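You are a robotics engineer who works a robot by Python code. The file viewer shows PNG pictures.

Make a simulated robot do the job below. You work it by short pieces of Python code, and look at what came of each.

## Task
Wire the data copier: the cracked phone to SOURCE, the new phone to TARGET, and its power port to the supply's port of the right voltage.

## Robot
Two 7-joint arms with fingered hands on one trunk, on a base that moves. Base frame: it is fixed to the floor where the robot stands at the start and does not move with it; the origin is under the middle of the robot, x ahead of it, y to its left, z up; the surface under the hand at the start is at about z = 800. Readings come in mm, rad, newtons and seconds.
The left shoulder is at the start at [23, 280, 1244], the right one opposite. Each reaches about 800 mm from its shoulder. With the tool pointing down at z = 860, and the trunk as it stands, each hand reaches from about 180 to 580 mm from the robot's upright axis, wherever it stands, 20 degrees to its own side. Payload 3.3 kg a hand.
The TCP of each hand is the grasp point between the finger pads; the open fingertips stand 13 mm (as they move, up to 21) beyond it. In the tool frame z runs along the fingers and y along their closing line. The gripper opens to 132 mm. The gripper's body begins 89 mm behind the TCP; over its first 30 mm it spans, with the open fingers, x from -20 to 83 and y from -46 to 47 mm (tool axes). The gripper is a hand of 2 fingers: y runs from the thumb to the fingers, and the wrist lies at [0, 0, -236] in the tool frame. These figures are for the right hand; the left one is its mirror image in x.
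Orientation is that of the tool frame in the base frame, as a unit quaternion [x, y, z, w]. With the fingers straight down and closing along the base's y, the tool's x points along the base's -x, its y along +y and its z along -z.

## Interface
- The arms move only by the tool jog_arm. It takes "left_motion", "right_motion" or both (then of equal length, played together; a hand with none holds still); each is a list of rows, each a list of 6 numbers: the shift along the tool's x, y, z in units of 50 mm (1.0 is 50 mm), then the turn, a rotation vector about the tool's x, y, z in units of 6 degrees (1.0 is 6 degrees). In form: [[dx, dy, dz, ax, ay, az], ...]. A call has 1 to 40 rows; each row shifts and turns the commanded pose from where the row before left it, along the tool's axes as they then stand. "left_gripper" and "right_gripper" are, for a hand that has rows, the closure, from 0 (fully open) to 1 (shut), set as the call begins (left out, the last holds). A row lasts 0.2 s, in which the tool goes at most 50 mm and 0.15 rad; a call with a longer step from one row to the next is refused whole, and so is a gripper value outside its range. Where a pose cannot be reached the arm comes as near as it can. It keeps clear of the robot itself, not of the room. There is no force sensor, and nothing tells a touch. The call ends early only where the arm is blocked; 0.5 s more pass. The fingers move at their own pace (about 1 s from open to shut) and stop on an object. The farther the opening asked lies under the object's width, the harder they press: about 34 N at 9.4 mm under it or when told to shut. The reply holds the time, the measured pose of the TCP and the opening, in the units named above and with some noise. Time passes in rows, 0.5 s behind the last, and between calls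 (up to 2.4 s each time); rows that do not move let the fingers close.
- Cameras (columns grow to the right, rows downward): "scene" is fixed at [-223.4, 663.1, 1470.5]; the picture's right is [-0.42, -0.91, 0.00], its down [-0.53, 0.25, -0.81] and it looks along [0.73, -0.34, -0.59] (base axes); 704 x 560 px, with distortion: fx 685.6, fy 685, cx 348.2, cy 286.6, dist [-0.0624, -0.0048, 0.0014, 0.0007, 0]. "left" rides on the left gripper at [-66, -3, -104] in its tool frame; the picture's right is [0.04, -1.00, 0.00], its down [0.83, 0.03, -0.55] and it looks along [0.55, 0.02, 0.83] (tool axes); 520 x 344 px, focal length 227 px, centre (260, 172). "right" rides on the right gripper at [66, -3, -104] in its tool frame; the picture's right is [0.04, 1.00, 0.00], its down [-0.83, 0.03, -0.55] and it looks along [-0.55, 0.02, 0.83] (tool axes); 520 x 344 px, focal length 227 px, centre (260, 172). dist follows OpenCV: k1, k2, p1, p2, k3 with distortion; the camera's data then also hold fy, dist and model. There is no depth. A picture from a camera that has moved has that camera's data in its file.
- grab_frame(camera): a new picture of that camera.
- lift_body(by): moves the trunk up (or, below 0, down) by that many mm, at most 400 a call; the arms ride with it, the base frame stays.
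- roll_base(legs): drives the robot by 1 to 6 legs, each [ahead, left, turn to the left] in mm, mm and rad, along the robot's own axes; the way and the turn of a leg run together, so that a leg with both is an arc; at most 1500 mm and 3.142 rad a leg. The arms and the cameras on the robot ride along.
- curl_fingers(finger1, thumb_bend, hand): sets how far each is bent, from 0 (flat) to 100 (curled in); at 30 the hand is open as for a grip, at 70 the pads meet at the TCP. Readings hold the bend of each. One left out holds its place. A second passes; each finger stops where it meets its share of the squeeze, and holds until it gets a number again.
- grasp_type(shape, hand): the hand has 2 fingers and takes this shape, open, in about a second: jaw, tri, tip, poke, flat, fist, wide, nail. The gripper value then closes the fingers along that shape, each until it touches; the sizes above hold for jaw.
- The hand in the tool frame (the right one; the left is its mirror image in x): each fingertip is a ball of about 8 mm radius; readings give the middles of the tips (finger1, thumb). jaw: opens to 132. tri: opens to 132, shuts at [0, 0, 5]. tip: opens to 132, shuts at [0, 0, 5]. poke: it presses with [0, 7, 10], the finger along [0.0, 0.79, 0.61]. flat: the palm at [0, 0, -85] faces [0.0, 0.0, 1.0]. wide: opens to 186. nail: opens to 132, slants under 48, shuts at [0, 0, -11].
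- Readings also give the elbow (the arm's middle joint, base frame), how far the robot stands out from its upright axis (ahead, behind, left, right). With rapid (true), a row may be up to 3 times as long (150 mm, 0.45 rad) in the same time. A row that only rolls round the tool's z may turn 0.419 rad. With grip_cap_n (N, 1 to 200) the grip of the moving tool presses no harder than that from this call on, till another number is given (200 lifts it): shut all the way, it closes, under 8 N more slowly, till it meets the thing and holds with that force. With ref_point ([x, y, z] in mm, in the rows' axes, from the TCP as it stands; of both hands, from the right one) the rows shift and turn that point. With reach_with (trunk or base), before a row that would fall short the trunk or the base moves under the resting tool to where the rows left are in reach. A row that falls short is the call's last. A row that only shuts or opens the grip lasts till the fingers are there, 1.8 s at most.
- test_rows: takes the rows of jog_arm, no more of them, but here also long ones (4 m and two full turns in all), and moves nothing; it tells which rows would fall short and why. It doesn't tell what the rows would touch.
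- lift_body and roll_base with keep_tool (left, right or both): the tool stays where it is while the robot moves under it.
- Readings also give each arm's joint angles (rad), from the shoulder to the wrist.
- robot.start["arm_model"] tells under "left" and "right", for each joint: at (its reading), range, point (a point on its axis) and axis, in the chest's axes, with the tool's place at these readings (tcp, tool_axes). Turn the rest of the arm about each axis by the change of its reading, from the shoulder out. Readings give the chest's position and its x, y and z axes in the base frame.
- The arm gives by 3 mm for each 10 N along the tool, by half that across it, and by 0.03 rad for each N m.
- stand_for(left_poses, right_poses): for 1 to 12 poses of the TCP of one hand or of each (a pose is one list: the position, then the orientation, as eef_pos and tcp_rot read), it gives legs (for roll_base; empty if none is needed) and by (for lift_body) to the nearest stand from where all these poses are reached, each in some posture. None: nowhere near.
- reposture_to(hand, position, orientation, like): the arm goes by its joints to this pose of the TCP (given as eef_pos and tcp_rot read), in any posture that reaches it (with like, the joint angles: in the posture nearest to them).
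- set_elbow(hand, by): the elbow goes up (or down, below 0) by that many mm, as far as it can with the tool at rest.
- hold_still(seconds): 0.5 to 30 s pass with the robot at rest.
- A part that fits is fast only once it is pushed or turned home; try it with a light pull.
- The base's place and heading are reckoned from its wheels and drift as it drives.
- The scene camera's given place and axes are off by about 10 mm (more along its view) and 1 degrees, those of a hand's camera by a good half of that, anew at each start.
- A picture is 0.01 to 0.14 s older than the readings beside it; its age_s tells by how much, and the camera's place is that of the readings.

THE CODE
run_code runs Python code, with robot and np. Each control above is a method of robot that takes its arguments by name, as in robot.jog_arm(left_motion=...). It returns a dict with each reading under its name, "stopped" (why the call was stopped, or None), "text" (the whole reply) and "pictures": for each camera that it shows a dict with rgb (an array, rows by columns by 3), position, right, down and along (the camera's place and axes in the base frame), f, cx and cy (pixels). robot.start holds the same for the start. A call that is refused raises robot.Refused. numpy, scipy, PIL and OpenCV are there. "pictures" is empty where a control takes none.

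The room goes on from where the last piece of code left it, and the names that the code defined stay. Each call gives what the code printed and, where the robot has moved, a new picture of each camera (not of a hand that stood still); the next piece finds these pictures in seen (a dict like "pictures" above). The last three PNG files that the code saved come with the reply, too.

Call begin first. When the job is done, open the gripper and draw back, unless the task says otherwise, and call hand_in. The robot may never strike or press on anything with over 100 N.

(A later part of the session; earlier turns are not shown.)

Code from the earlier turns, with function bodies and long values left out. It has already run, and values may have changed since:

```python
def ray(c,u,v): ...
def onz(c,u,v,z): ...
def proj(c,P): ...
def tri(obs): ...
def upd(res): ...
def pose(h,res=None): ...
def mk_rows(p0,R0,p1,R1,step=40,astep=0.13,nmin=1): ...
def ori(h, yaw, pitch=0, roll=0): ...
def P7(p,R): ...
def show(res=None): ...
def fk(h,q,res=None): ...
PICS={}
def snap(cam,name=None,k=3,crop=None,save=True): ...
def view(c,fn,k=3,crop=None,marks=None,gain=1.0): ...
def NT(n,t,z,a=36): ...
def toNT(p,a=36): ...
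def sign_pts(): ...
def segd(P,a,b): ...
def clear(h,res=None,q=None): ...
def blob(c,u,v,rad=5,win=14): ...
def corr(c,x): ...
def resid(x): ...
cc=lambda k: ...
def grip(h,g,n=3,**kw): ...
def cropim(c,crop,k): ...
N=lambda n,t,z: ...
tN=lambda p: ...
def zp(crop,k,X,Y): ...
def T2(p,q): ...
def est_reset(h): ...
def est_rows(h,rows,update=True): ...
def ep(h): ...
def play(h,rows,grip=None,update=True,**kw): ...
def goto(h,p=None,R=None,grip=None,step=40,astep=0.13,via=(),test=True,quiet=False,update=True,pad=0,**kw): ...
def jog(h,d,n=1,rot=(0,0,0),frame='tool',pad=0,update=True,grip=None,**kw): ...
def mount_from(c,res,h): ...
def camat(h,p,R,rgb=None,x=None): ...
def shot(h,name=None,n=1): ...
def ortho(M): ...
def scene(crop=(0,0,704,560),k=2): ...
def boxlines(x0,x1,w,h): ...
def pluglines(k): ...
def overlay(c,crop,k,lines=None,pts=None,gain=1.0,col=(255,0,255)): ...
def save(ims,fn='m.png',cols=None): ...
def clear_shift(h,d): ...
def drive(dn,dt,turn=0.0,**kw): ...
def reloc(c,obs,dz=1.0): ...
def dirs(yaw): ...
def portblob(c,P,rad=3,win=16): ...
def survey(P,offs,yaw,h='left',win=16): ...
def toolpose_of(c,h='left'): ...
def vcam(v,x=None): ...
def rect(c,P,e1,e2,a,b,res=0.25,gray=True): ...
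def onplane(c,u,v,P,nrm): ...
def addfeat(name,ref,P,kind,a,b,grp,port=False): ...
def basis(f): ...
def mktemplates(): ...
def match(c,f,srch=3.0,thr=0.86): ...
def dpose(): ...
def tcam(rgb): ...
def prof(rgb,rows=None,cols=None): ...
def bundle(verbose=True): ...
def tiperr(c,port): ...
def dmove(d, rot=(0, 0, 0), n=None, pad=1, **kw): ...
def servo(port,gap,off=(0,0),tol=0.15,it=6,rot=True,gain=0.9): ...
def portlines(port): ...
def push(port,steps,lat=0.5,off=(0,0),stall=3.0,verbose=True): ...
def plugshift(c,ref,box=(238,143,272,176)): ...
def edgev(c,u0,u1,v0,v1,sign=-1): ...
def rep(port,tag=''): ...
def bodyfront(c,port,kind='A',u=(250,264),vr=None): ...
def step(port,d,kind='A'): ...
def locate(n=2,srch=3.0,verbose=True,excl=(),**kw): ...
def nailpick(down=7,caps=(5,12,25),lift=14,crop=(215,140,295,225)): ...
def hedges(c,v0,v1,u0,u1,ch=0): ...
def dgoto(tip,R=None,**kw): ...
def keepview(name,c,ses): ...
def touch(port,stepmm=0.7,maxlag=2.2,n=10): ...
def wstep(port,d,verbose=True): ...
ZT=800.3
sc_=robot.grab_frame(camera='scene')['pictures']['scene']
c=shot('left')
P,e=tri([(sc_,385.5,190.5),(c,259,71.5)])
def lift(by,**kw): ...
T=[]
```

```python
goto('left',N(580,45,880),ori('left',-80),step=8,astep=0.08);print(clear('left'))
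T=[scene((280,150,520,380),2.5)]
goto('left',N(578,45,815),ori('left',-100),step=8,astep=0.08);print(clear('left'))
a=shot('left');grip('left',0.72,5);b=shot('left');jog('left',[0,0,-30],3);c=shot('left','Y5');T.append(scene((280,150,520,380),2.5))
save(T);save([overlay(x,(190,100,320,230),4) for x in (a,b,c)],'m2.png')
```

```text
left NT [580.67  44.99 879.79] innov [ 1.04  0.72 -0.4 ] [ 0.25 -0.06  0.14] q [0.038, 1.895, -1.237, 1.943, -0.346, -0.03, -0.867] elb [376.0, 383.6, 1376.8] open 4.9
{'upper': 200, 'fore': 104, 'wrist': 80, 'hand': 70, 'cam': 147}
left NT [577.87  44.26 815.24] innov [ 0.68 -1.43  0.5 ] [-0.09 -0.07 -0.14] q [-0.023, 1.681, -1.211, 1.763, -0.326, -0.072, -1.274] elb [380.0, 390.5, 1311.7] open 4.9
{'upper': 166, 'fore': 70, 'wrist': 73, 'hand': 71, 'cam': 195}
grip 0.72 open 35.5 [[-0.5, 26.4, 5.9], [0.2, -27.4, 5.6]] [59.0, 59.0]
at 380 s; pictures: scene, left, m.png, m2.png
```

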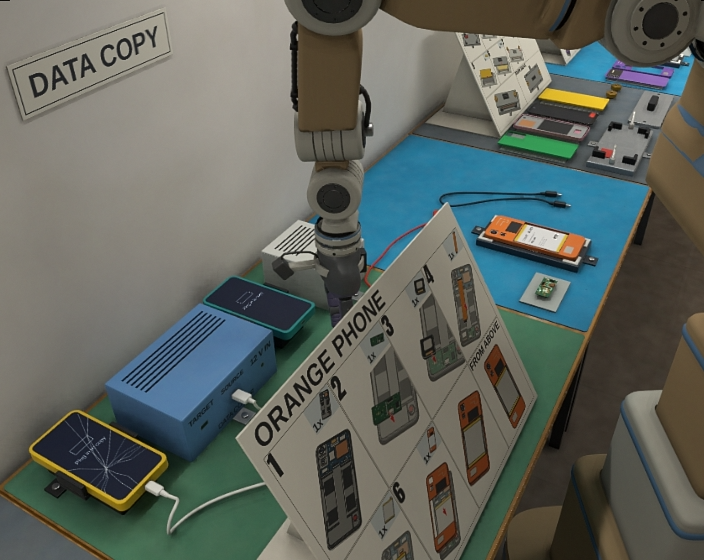

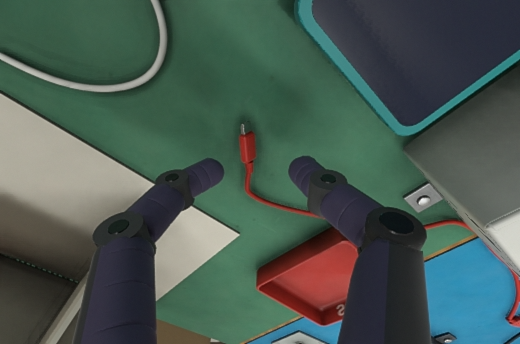

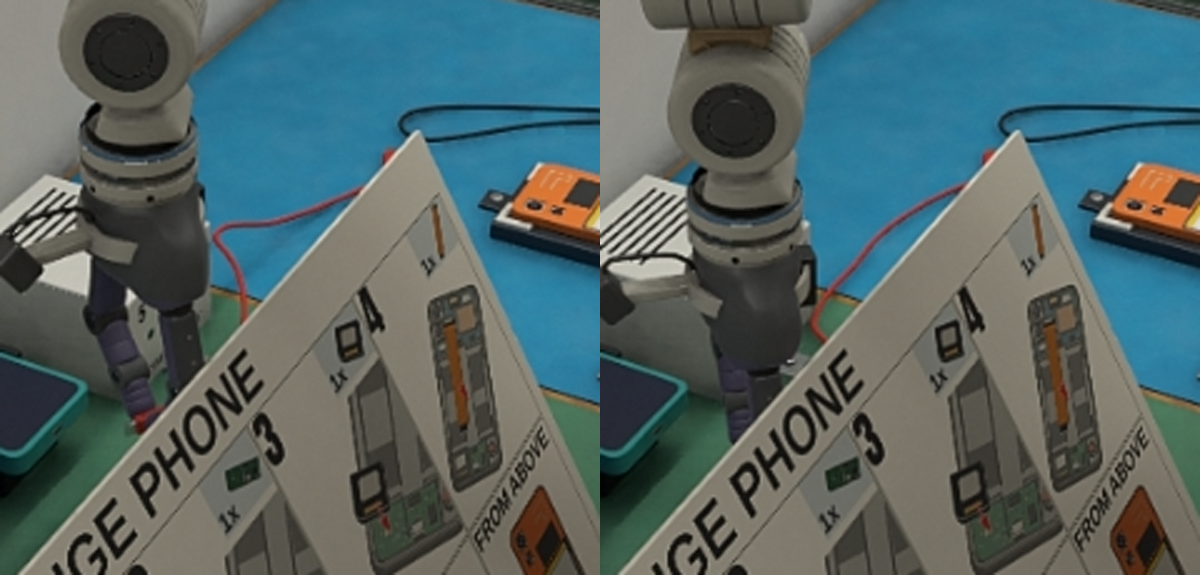

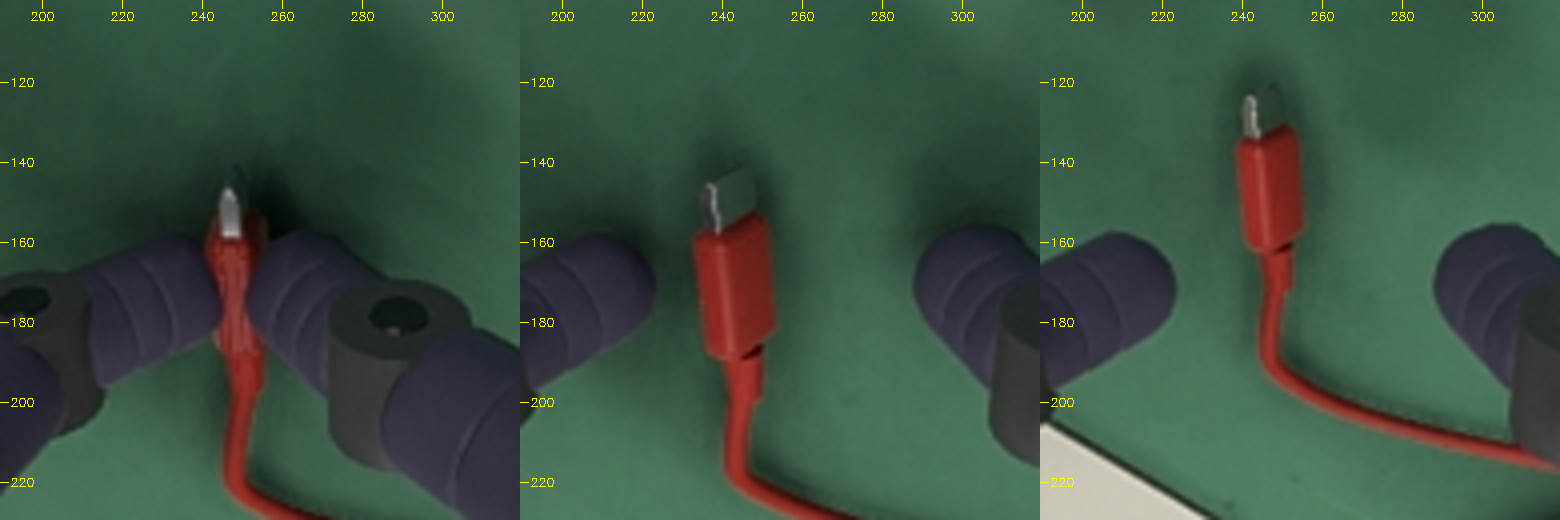

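```python
c=PICS['Y5'];mid=onz(c,247,146.5,ZT+7);p,R=ep('left');print(tN(mid),R.inv().apply(mid-p))
tgt=mid+R.apply([0,17.8-9,0])
goto('left',[tgt[0],tgt[1],817],None,via=[([tgt[0],tgt[1],835],None)],step=8)
CRb=(200,120,340,220);T=[overlay(shot('left'),CRb,5)]
jog('left',[0,12,-2],6);T.append(overlay(shot('left'),CRb,5))
upd(robot.hold_still(seconds=10))
jog('left',[0,0,-20],8,pad=5);jog('left',[0,-18,0],2);c=shot('left','Y6');T.append(overlay(c,CRb,5));save(T,cols=2)
```

```text
[572.08  48.18 807.3 ] [ 0.96  6.61 37.99]
left NT [566.03  54.87 816.97] innov [-0.49  1.46 -0.1 ] [-0.04 -0.03  0.06] q [-0.045, 1.702, -1.262, 1.803, -0.253, -0.093, -1.272] elb [379.7, 392.9, 1318.5] open 35.5
at 397 s; pictures: scene, left, m.png
```

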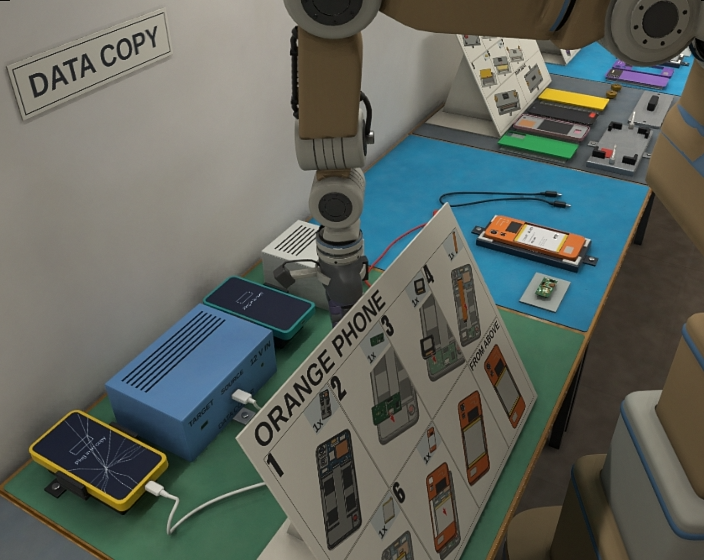

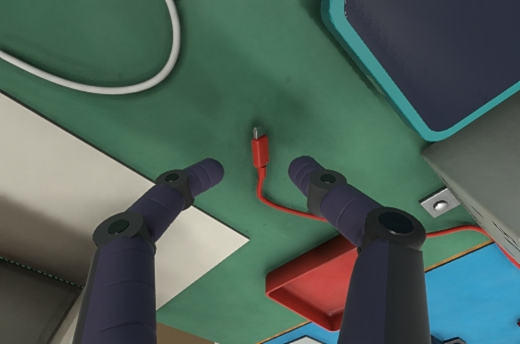

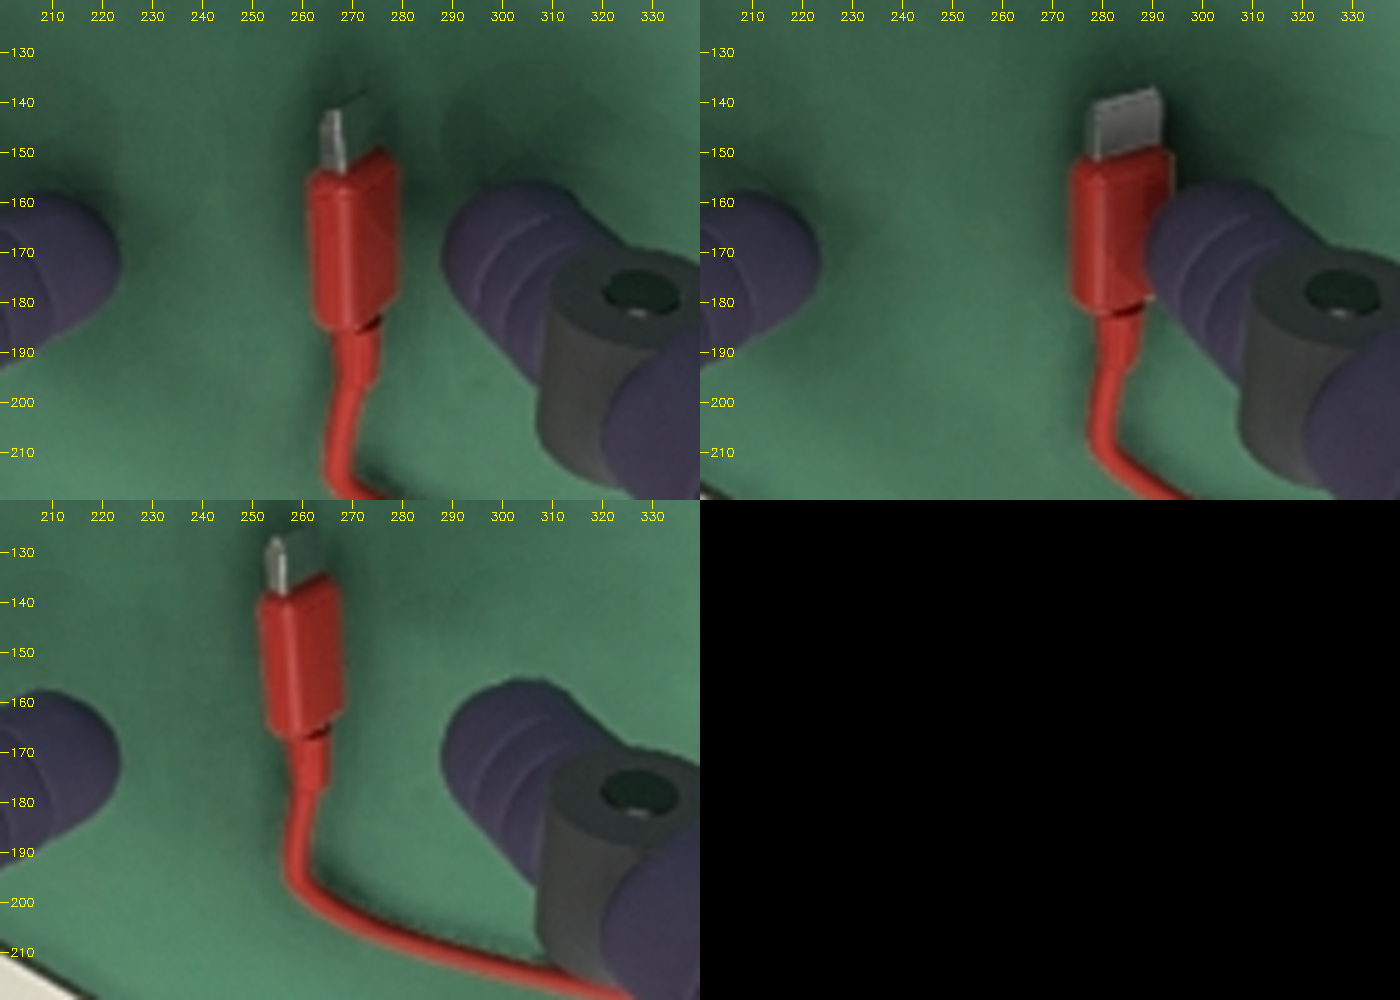

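```python
c=PICS['Y6'];print('white loop',[tN(onz(c,u,v,ZT+2))[:2] for u,v in [(170,0),(176,40),(160,78),(120,90),(60,84)]])
mid=onz(c,260,151,ZT+7);p,R=ep('left');print(tN(mid))
goto('left',[mid[0],mid[1],813.5],None,via=[([mid[0],mid[1],830],None)],step=8)
grip('left',1.0,5,grip_cap_n=15);jog('left',[0,0,-25],3);a=shot('left')
goto('left',N(590,95,870),ori('left',-50),step=6,astep=0.06);print(clear('left'))
b=shot('left');save([overlay(x,(130,90,390,344),3) for x in (a,b)],'m2.png')
```

```text
white loop [array([600.6 , 135.92]), array([587.68, 124.75]), array([564.61, 121.54]), array([542.16, 135.85]), array([521.15, 163.63])]
[570.93  48.34 807.3 ]
left NT [570.84  48.13 813.94] innov [ 0.28 -1.16  2.4 ] [-0.15  0.15  0.02] q [-0.045, 1.682, -1.22, 1.778, -0.298, -0.084, -1.271] elb [380.6, 389.5, 1315.4] open 35.7
grip 1.0 open 2.3 [[-0.2, 10.9, 5.1], [0.6, -10.8, 5.8]] [68.0, 69.0]
left NT [589.89  95.44 870.17] innov [-0.62  0.53  0.3 ] [-0.  -0.   0.2] q [0.021, 1.881, -1.41, 1.803, -0.168, 0.082, -0.428] elb [373.1, 388.0, 1372.4] open 2.1
{'upper': 200, 'fore': 102, 'wrist': 89, 'hand': 82, 'cam': 130}
at 404 s; pictures: scene, left, m2.png
```

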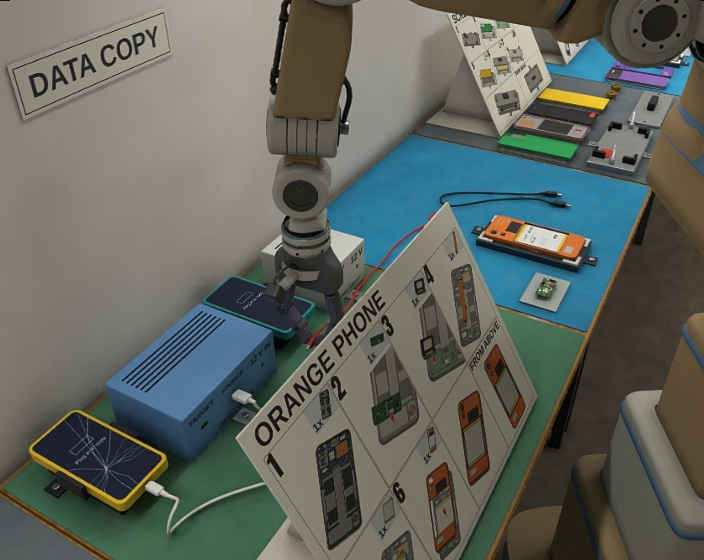

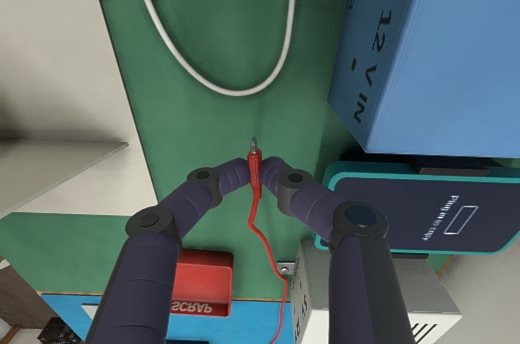

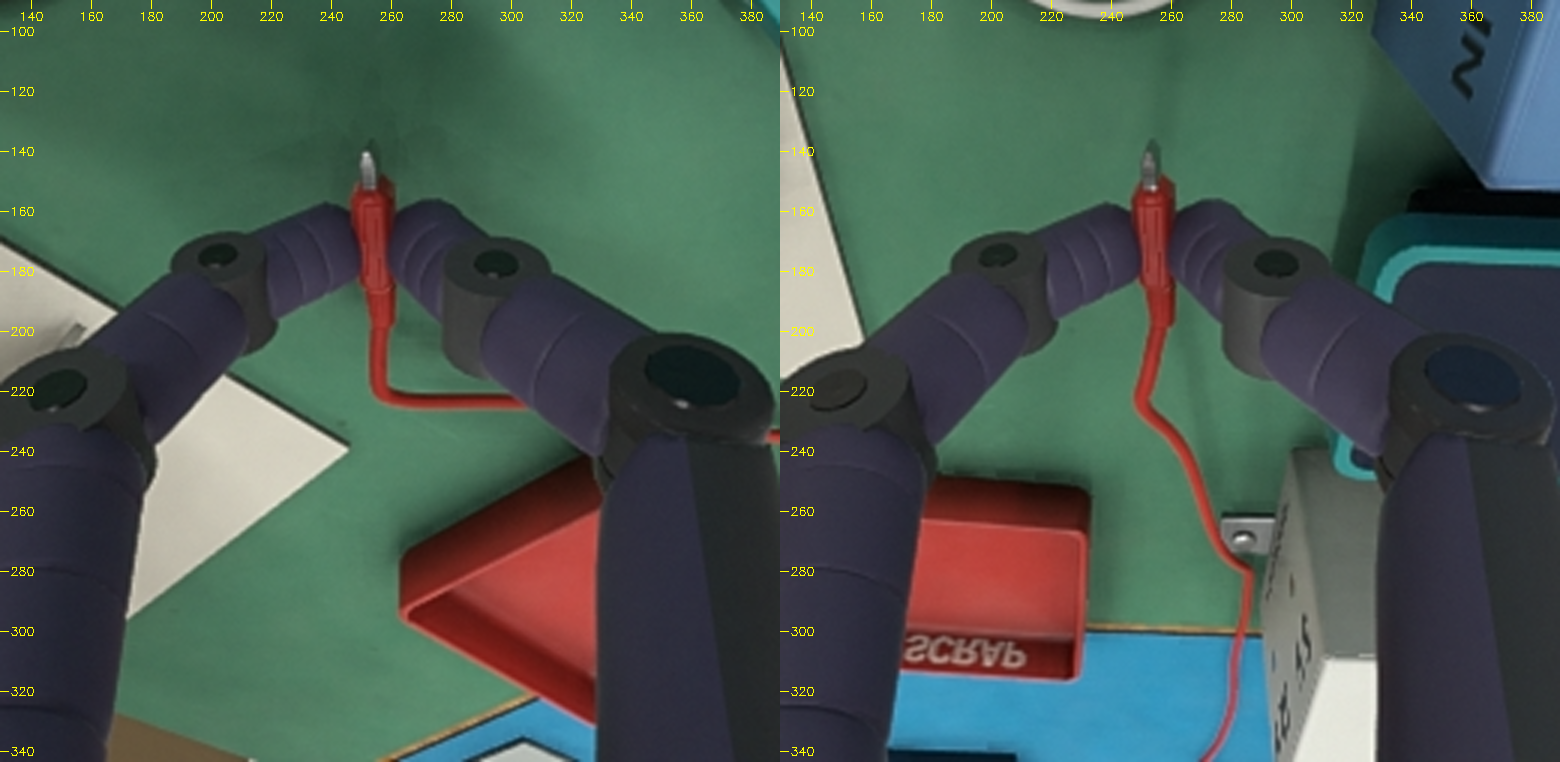

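```python
c=shot('left','cur',1)
view(c,'a.png',2)
s=robot.grab_frame(camera='scene')
print(tN(pose('left')[0]))
import inspect
```

```text
[589.8   95.79 870.3 ]
at 404 s; pictures: a.png
```

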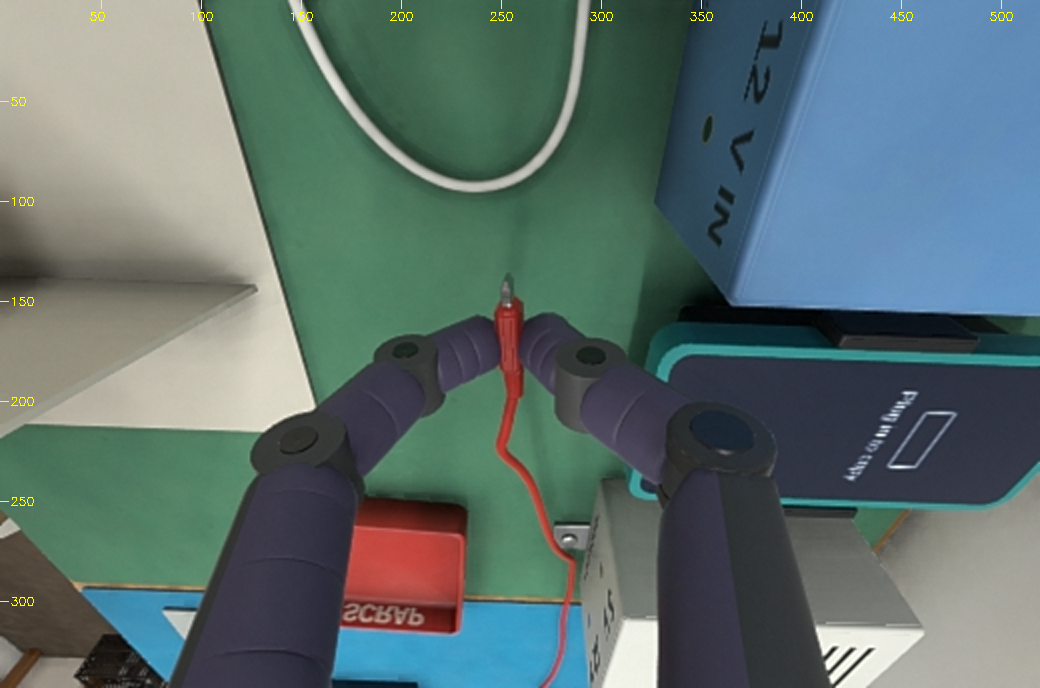

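```python
S0=scene((0,0,704,560),1.6)
goto('left',N(588,85,835),ori('left',-50),step=15)
c=shot('left','cur',1)
view(c,'a.png',2)
save([S0,scene((0,0,704,560),1.6)],'b.png',1)
```

```text
left NT [588.03  84.81 834.3 ] innov [ 0.33 -0.35 -1.8 ] [-0.   -0.    0.05] q [0.017, 1.759, -1.374, 1.73, -0.204, 0.033, -0.435] elb [377.5, 390.2, 1335.1] open 2.1
at 405 s; pictures: scene, left, a.png, b.png
```

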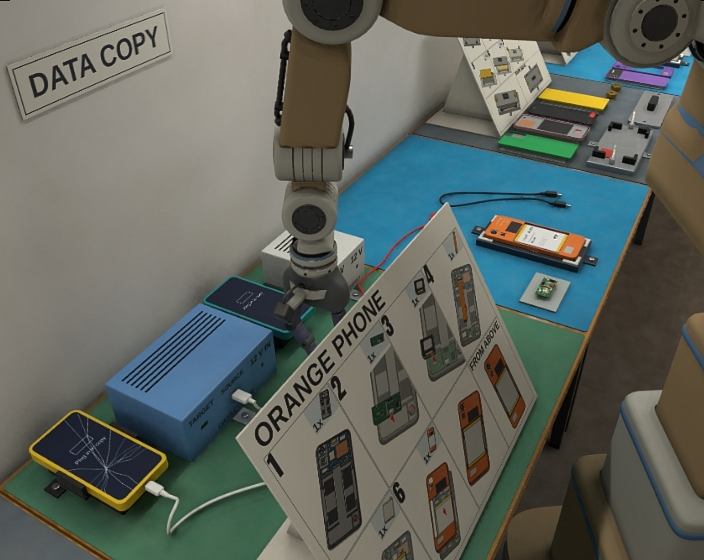

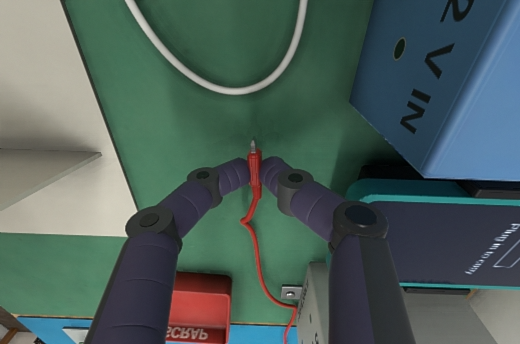

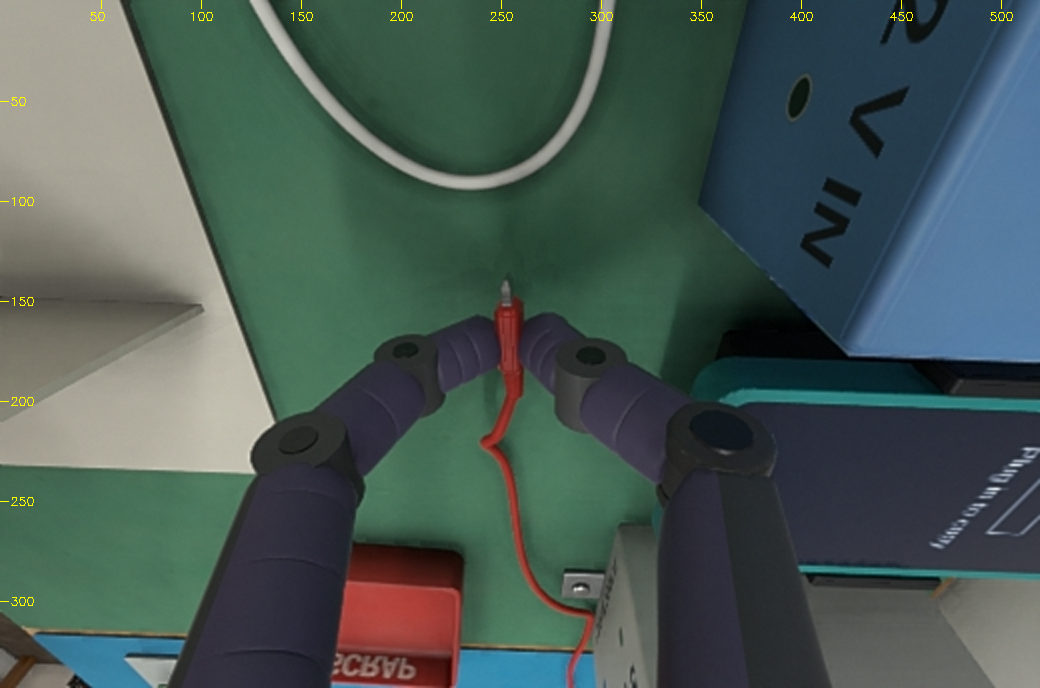

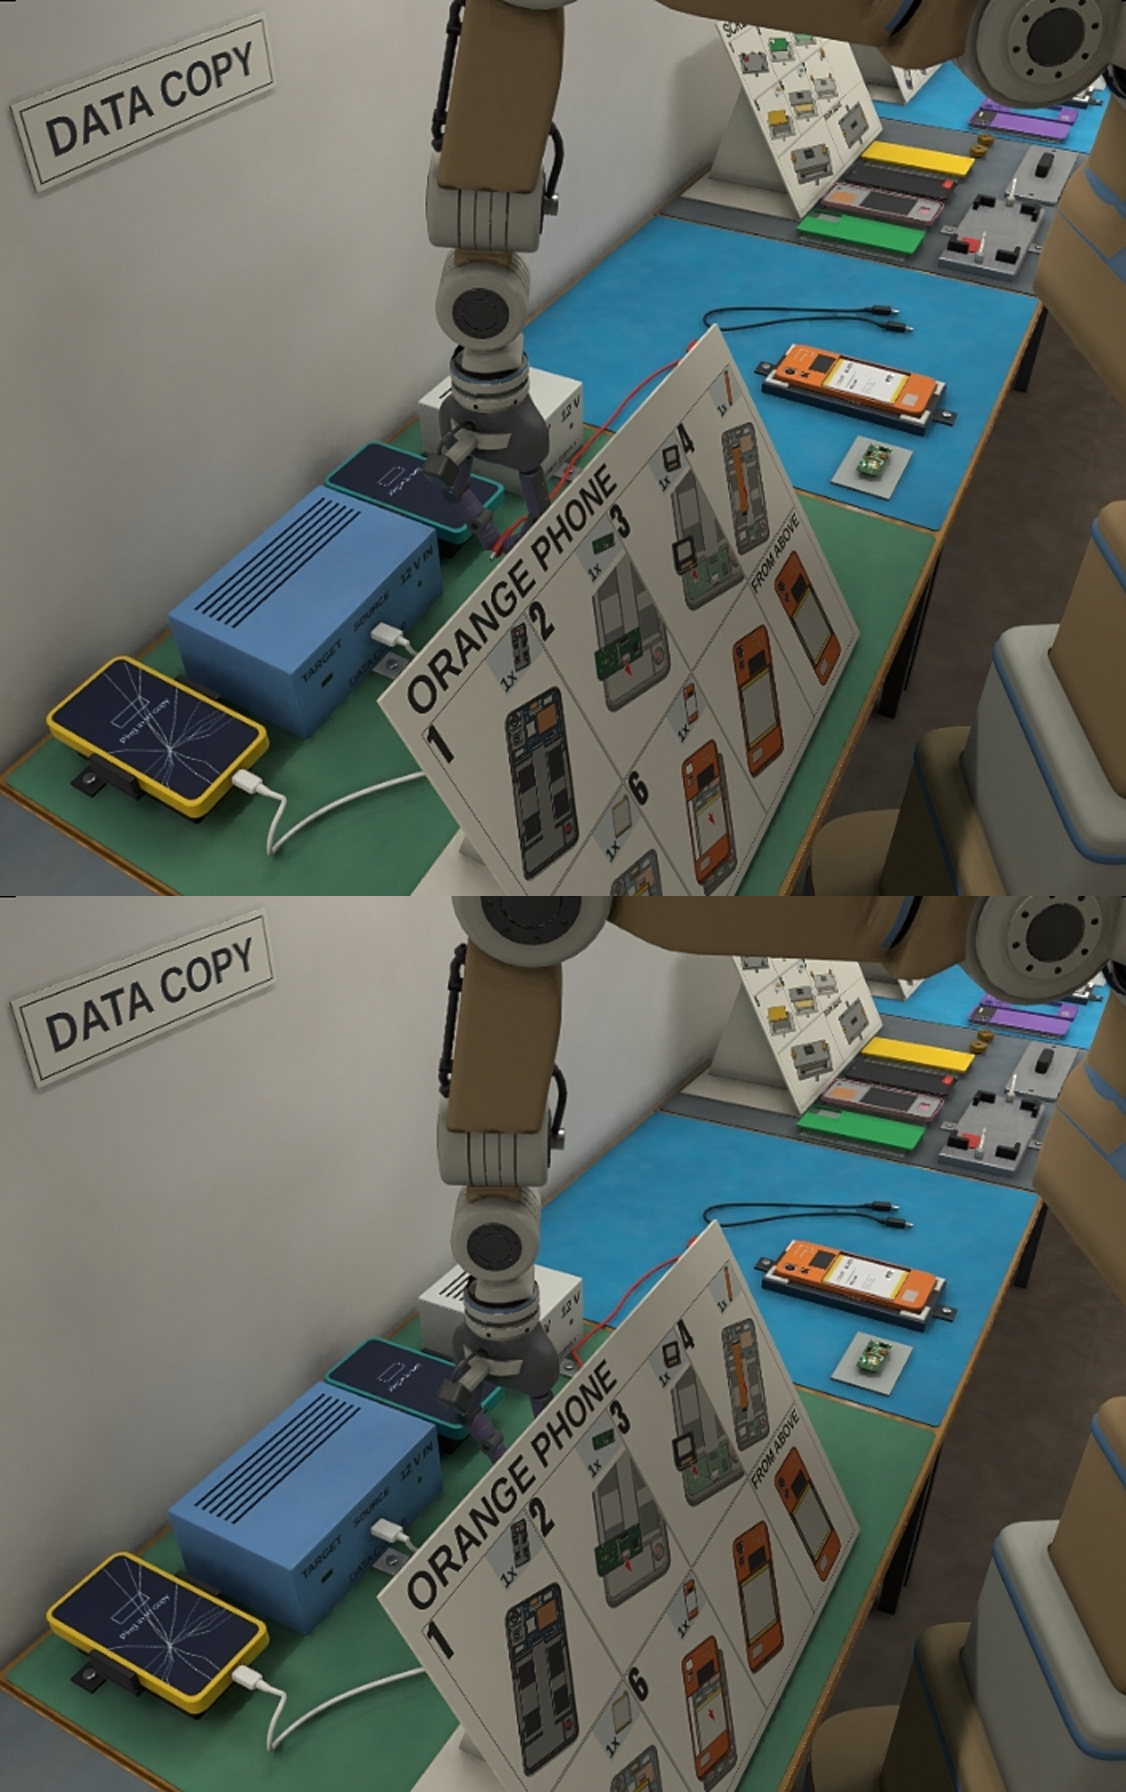

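```python
goto('left',N(588,84,821),ori('left',-50),step=7)
T=[overlay(shot('left'),(190,110,330,260),3.5)]
grip('left',0.72,4)
T.append(overlay(shot('left'),(190,110,330,260),3.5))
save(T,'b.png',2)
```

```text
left NT [588.37  83.8  821.06] innov [1.45 0.16 0.2 ] [0.   0.   0.05] q [0.016, 1.716, -1.365, 1.684, -0.213, 0.033, -0.442] elb [377.7, 394.0, 1322.6] open 2.1
grip 0.72 open 35.5 [[0.4, 26.1, 5.4], [-0.5, -27.5, 5.2]] [59.0, 59.0]
at 409 s; pictures: scene, left, b.png
```

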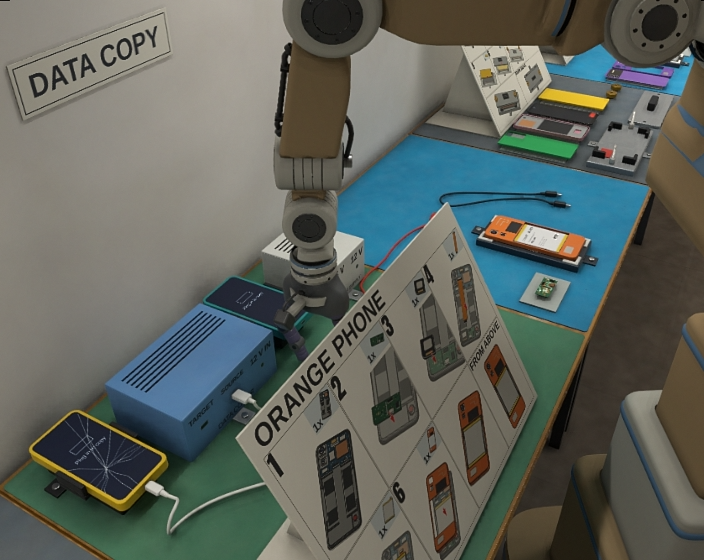

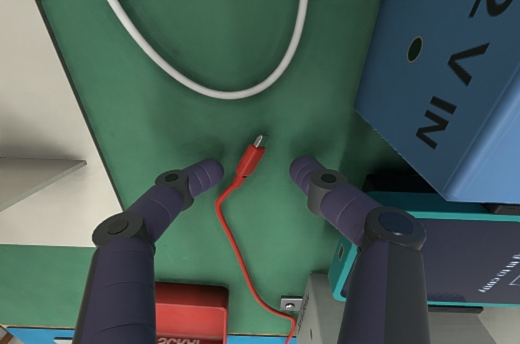

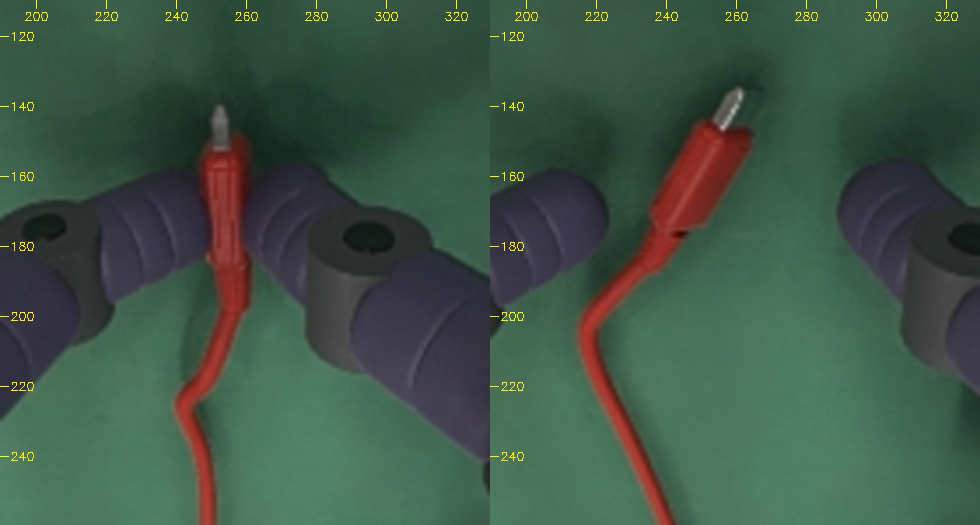

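```python
c=shot('left','r1',2)
Pt=onz(c,262,135,804);Pb=onz(c,240,176,804);print(tN(Pt),tN(Pb),np.degrees(np.arctan2(*(Pt-Pb)[1::-1])))
T=[overlay(c,(205,120,285,210),7)]
goto('left',N(588,84,840),ori('left',-50),step=20)
goto('left',N(585,75,840),ori('left',10),step=20)
c2=shot('left','r2',2);u=proj(c2,(Pt+Pb)/2).astype(int);T.append(overlay(c2,(u[0]-40,u[1]-45,u[0]+40,u[1]+45),7))
save(T,'b.png',2)
```

```text
[591.43 101.01 804.  ] [578.8   71.76 804.  ] 101.9419242486205
left NT [587.78  83.51 840.12] innov [ 0.45 -2.24  0.5 ] [-0.   -0.    0.05] q [0.017, 1.782, -1.367, 1.747, -0.209, 0.037, -0.429] elb [376.6, 389.4, 1341.0] open 35.5
left NT [586.38  75.38 839.7 ] innov [ 1.5   1.84 -0.5 ] [-0.01  0.11 -0.24] q [0.113, 1.775, -1.41, 1.768, -0.264, 0.012, 0.607] elb [373.7, 391.6, 1338.8] open 35.5
at 411 s; pictures: scene, left, b.png
```

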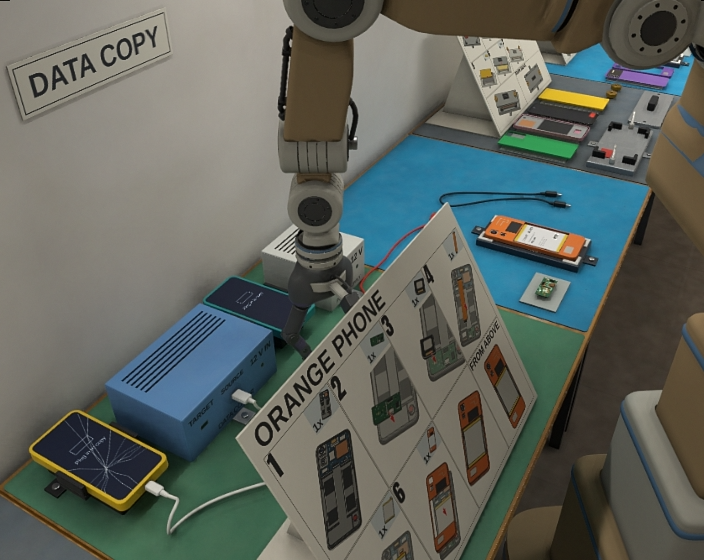

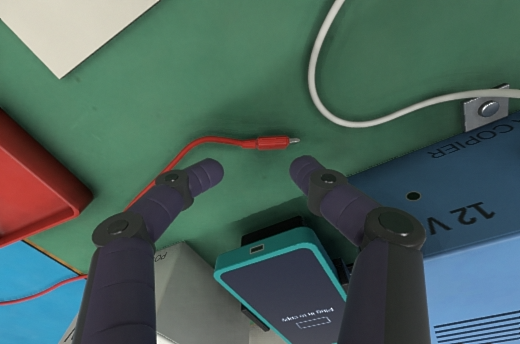

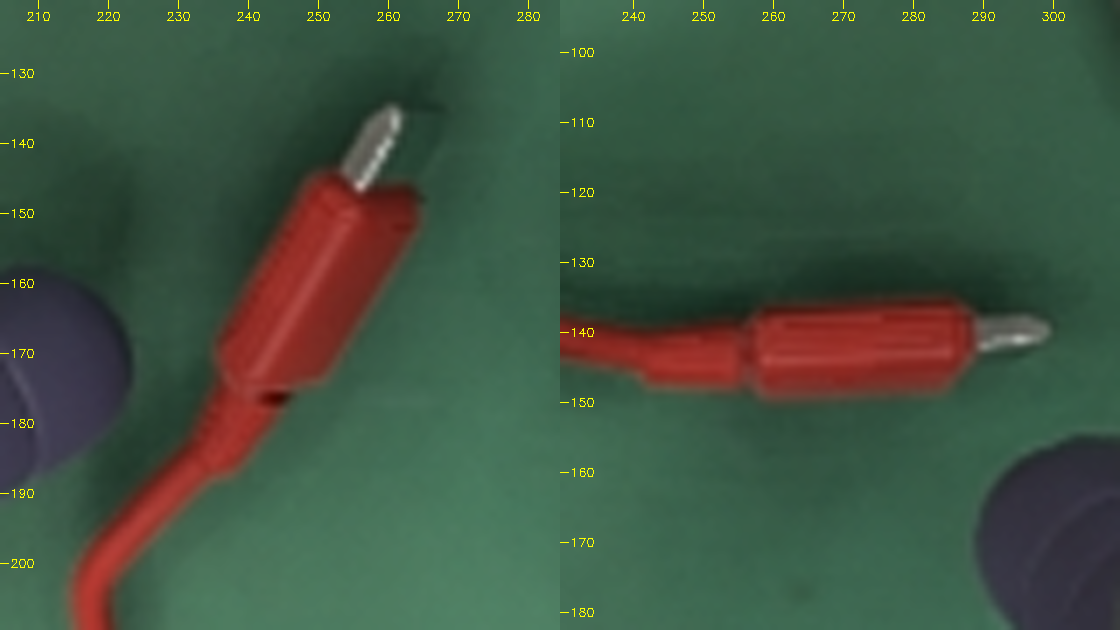

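```python
import time
goto('left',N(600,60,925),ori('left',10),step=30)
goto('left',N(620,-370,880),ori('left',-55),via=[(N(610,-220,925),ori('left',-55))],step=40)
c=shot('left','ra',2);view(c,'a.png',2)
```

```text
left NT [599.33  59.24 925.56] innov [-0.21 -1.98  1.1 ] [ 0.12 -0.1   0.1 ] q [0.192, 2.026, -1.307, 1.946, -0.422, 0.105, 0.66] elb [354.5, 382.2, 1409.1] open 35.5
left NT [ 619.14 -367.35  881.39] innov [-2.41  1.8   1.5 ] [0.15 0.05 0.08] q [1.356, 0.555, -1.689, 0.764, -1.271, 0.035, -0.325] elb [545.4, 141.4, 1245.2] open 35.5
at 417 s; pictures: scene, left, a.png
```

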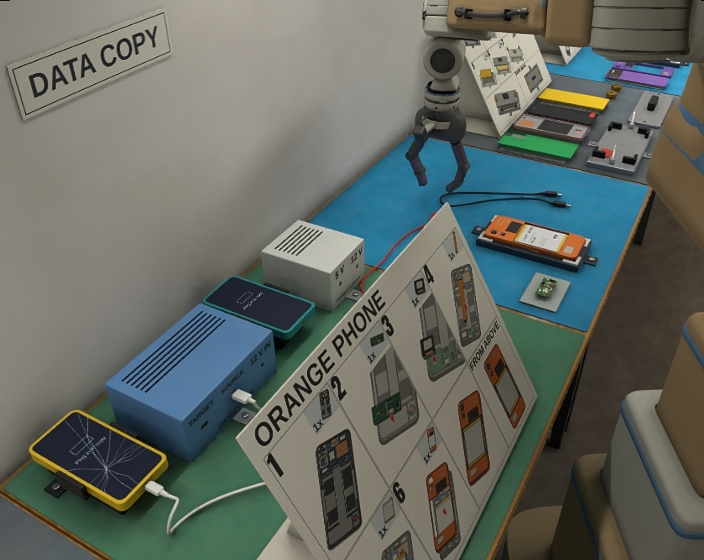

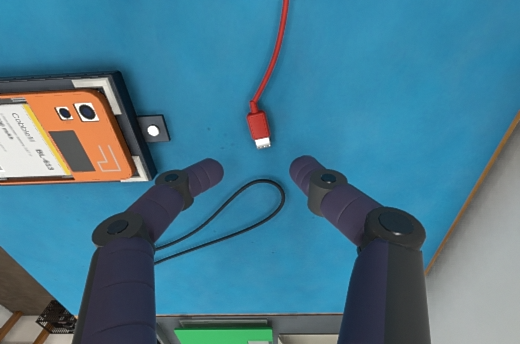

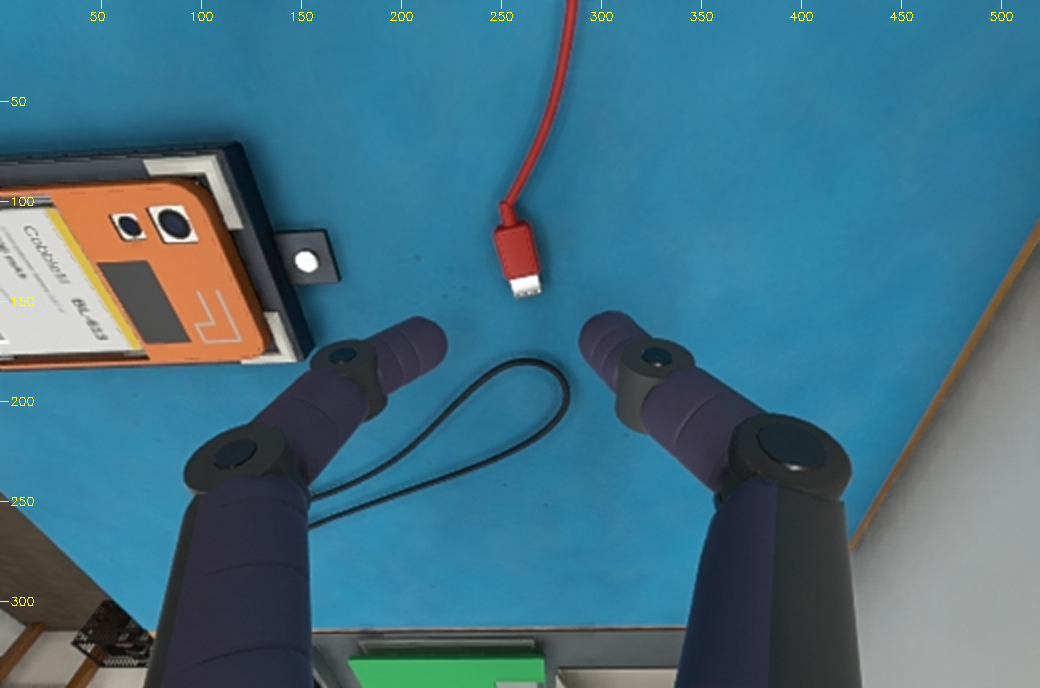

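```python
Pt=onz(c,263.5,147,804);Pb=onz(c,255.5,112,804);print(tN(Pt),tN(Pb),np.degrees(np.arctan2(*(Pt-Pb)[1::-1])))
azA=np.degrees(np.arctan2(*(Pt-Pb)[1::-1]))
drive(0,-130)
upd(robot.grasp_type(shape='nail',hand='left'));grip('left',0.8,3)
PA=(Pt+Pb)/2
goto('left',np.r_[PA[:2],835],ori('left',azA),step=30,pad=1)
c=shot('left','ra',2);save([overlay(c,(200,100,320,220),7)],'a.png',1)
```

```text
[ 623.31 -389.34  804.  ] [ 617.84 -357.41  804.  ] -44.969031344977594
base [  34.33 -305.75] -23.605861159389917 left [ 621.51 -500.58  879.9 ] {'upper': 250, 'fore': 309, 'wrist': 470, 'hand': 465, 'cam': 430}
grip 0.8 open 28.5 [[-0.5, 20.9, -10.8], [0.4, -21.9, -12.4]] [67.0, 52.0]
left NT [ 620.1  -373.77  835.81] innov [-0.23 -0.88  1.2 ] [ 0.11 -0.04 -0.21] q [1.131, 0.993, -1.569, 1.319, -1.145, -0.143, -0.082] elb [577.0, 165.9, 1228.7] open 28.5
at 424 s; pictures: scene, right, left, a.png
```

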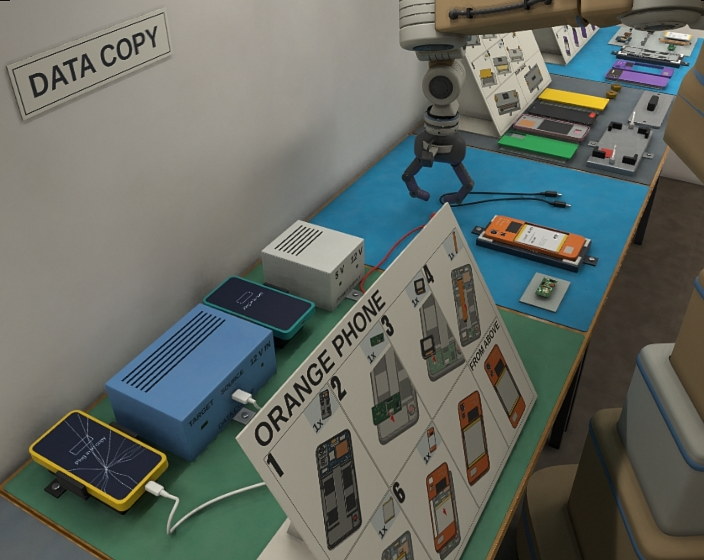

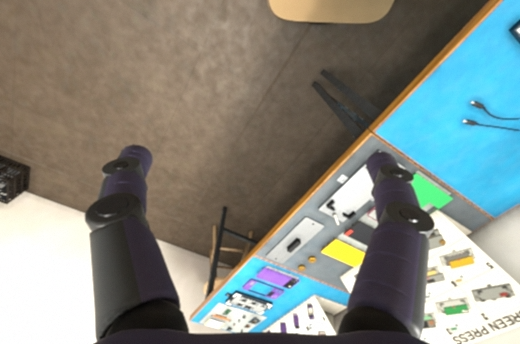

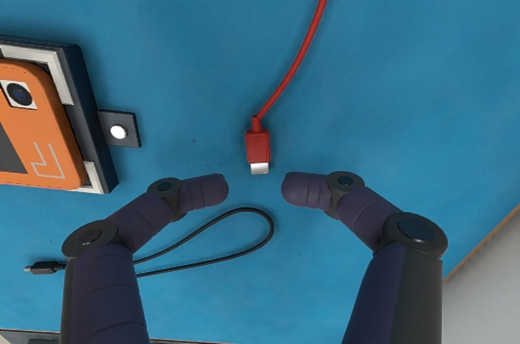

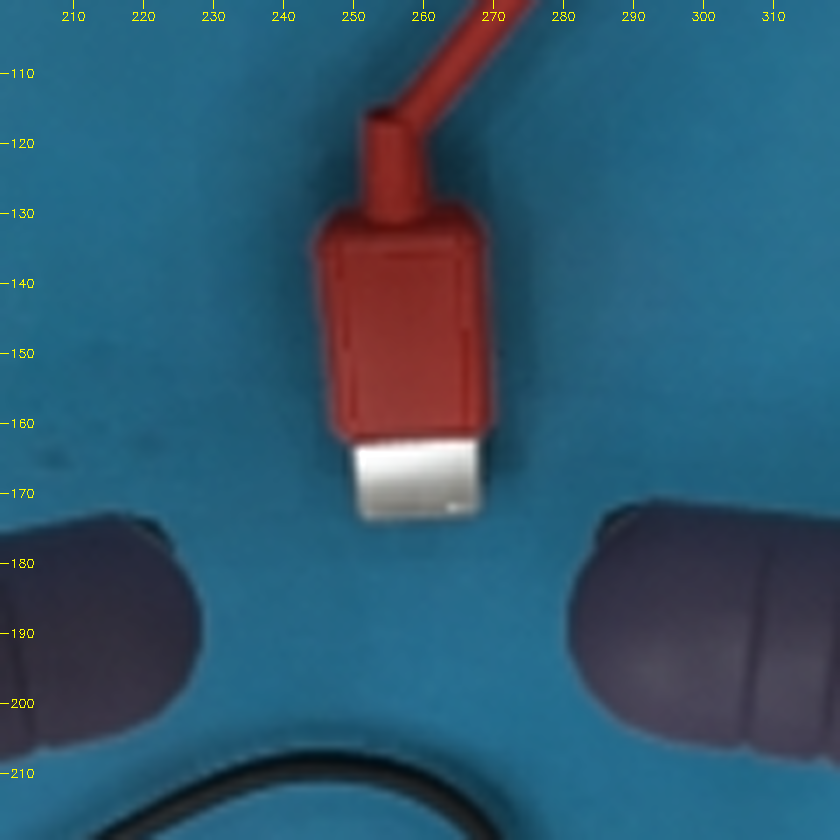

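```python
F=onz(c,258.5,162,ZT+7.3);B=onz(c,256.6,133.5,ZT+7.3);Tp=onz(c,259.5,173.5,ZT+6)
print(tN(F),tN(B),tN(Tp),np.linalg.norm(F-B),np.linalg.norm((Tp-F)[:2]))
e=(Tp-B);e[2]=0;e/=np.linalg.norm(e);azA=np.degrees(np.arctan2(e[1],e[0]));print(azA, np.linalg.norm(onz(c,244.6,136,ZT+5)-onz(c,269,135,ZT+5)))
G=F-14.5*e
goto('left',np.r_[G[:2],812],ori('left',azA),step=10,pad=2)
c=shot('left','ra',3);save([overlay(c,(200,110,320,230),7,pts=[F,B,Tp])],'a.png',1)
```

```text
[ 622.69 -381.22  807.6 ] [ 618.87 -360.85  807.6 ] [ 624.67 -391.26  806.3 ] 20.73246290923401 10.229763637986672
-43.9002901648588 15.556958817253454
left NT [ 619.87 -366.73  811.38] innov [-0.55  0.35 -1.5 ] [ 0.15  0.06 -0.04] q [1.072, 0.974, -1.578, 1.262, -1.075, -0.138, -0.103] elb [573.2, 164.0, 1217.6] open 28.5
at 425 s; pictures: scene, left, a.png
```

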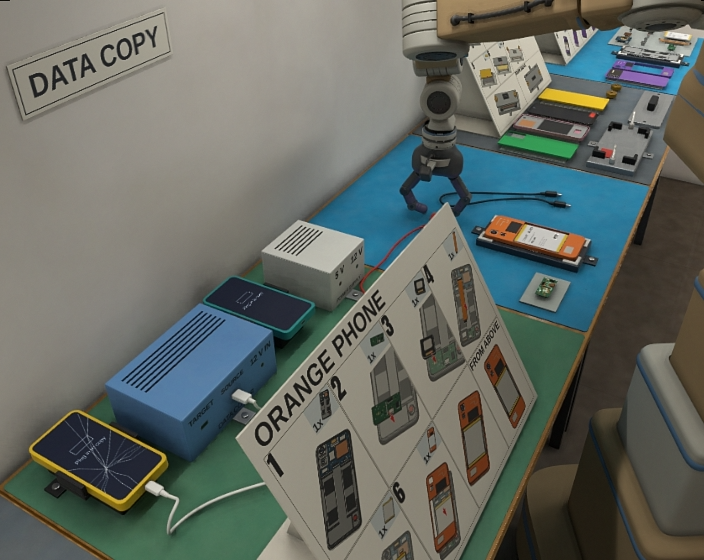

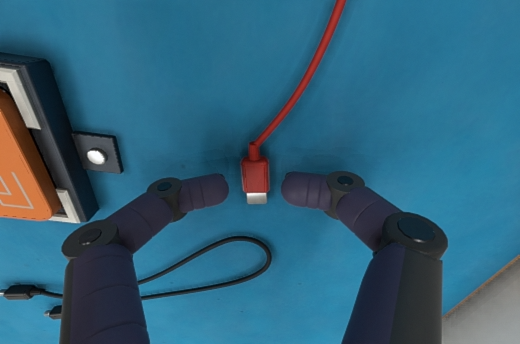

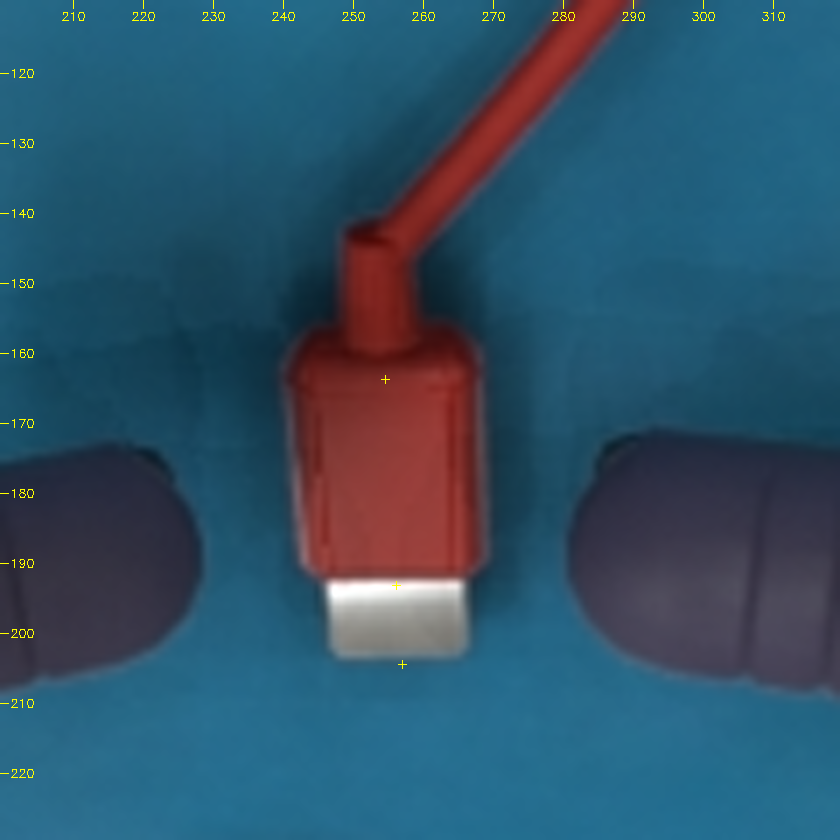

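```python
F=onz(c,255.7,192,ZT+7.3);G=F-14.3*e
goto('left',np.r_[G[:2],803],ori('left',azA),step=5,pad=2)
cA=nailpick()
```

```text
left NT [ 619.64 -366.14  802.79] innov [-0.41  0.65 -0.7 ] [ 0.15  0.06 -0.04] q [1.054, 0.958, -1.581, 1.232, -1.052, -0.133, -0.117] elb [573.2, 159.2, 1212.6] open 28.5
[717.29  59.25 795.79] [717.6, 59.7, 796.0]
grip 1.0 open 14.0 [[-0.5, 14.4, -12.1], [0.2, -14.6, -12.0]] [72.0, 56.0]
grip 1.0 open 11.6 [[0.5, 12.9, -10.8], [0.0, -14.1, -12.1]] [72.0, 56.0]
grip 1.0 open 10.3 [[0.5, 12.9, -10.8], [0.0, -14.1, -12.1]] [72.0, 57.0]
z on mat [718.0, 59.6, 797.7]
10.3 [[0.5, 12.9, -10.8], [0.0, -14.1, -12.1]]
at 433 s; pictures: scene, left, m.png
```

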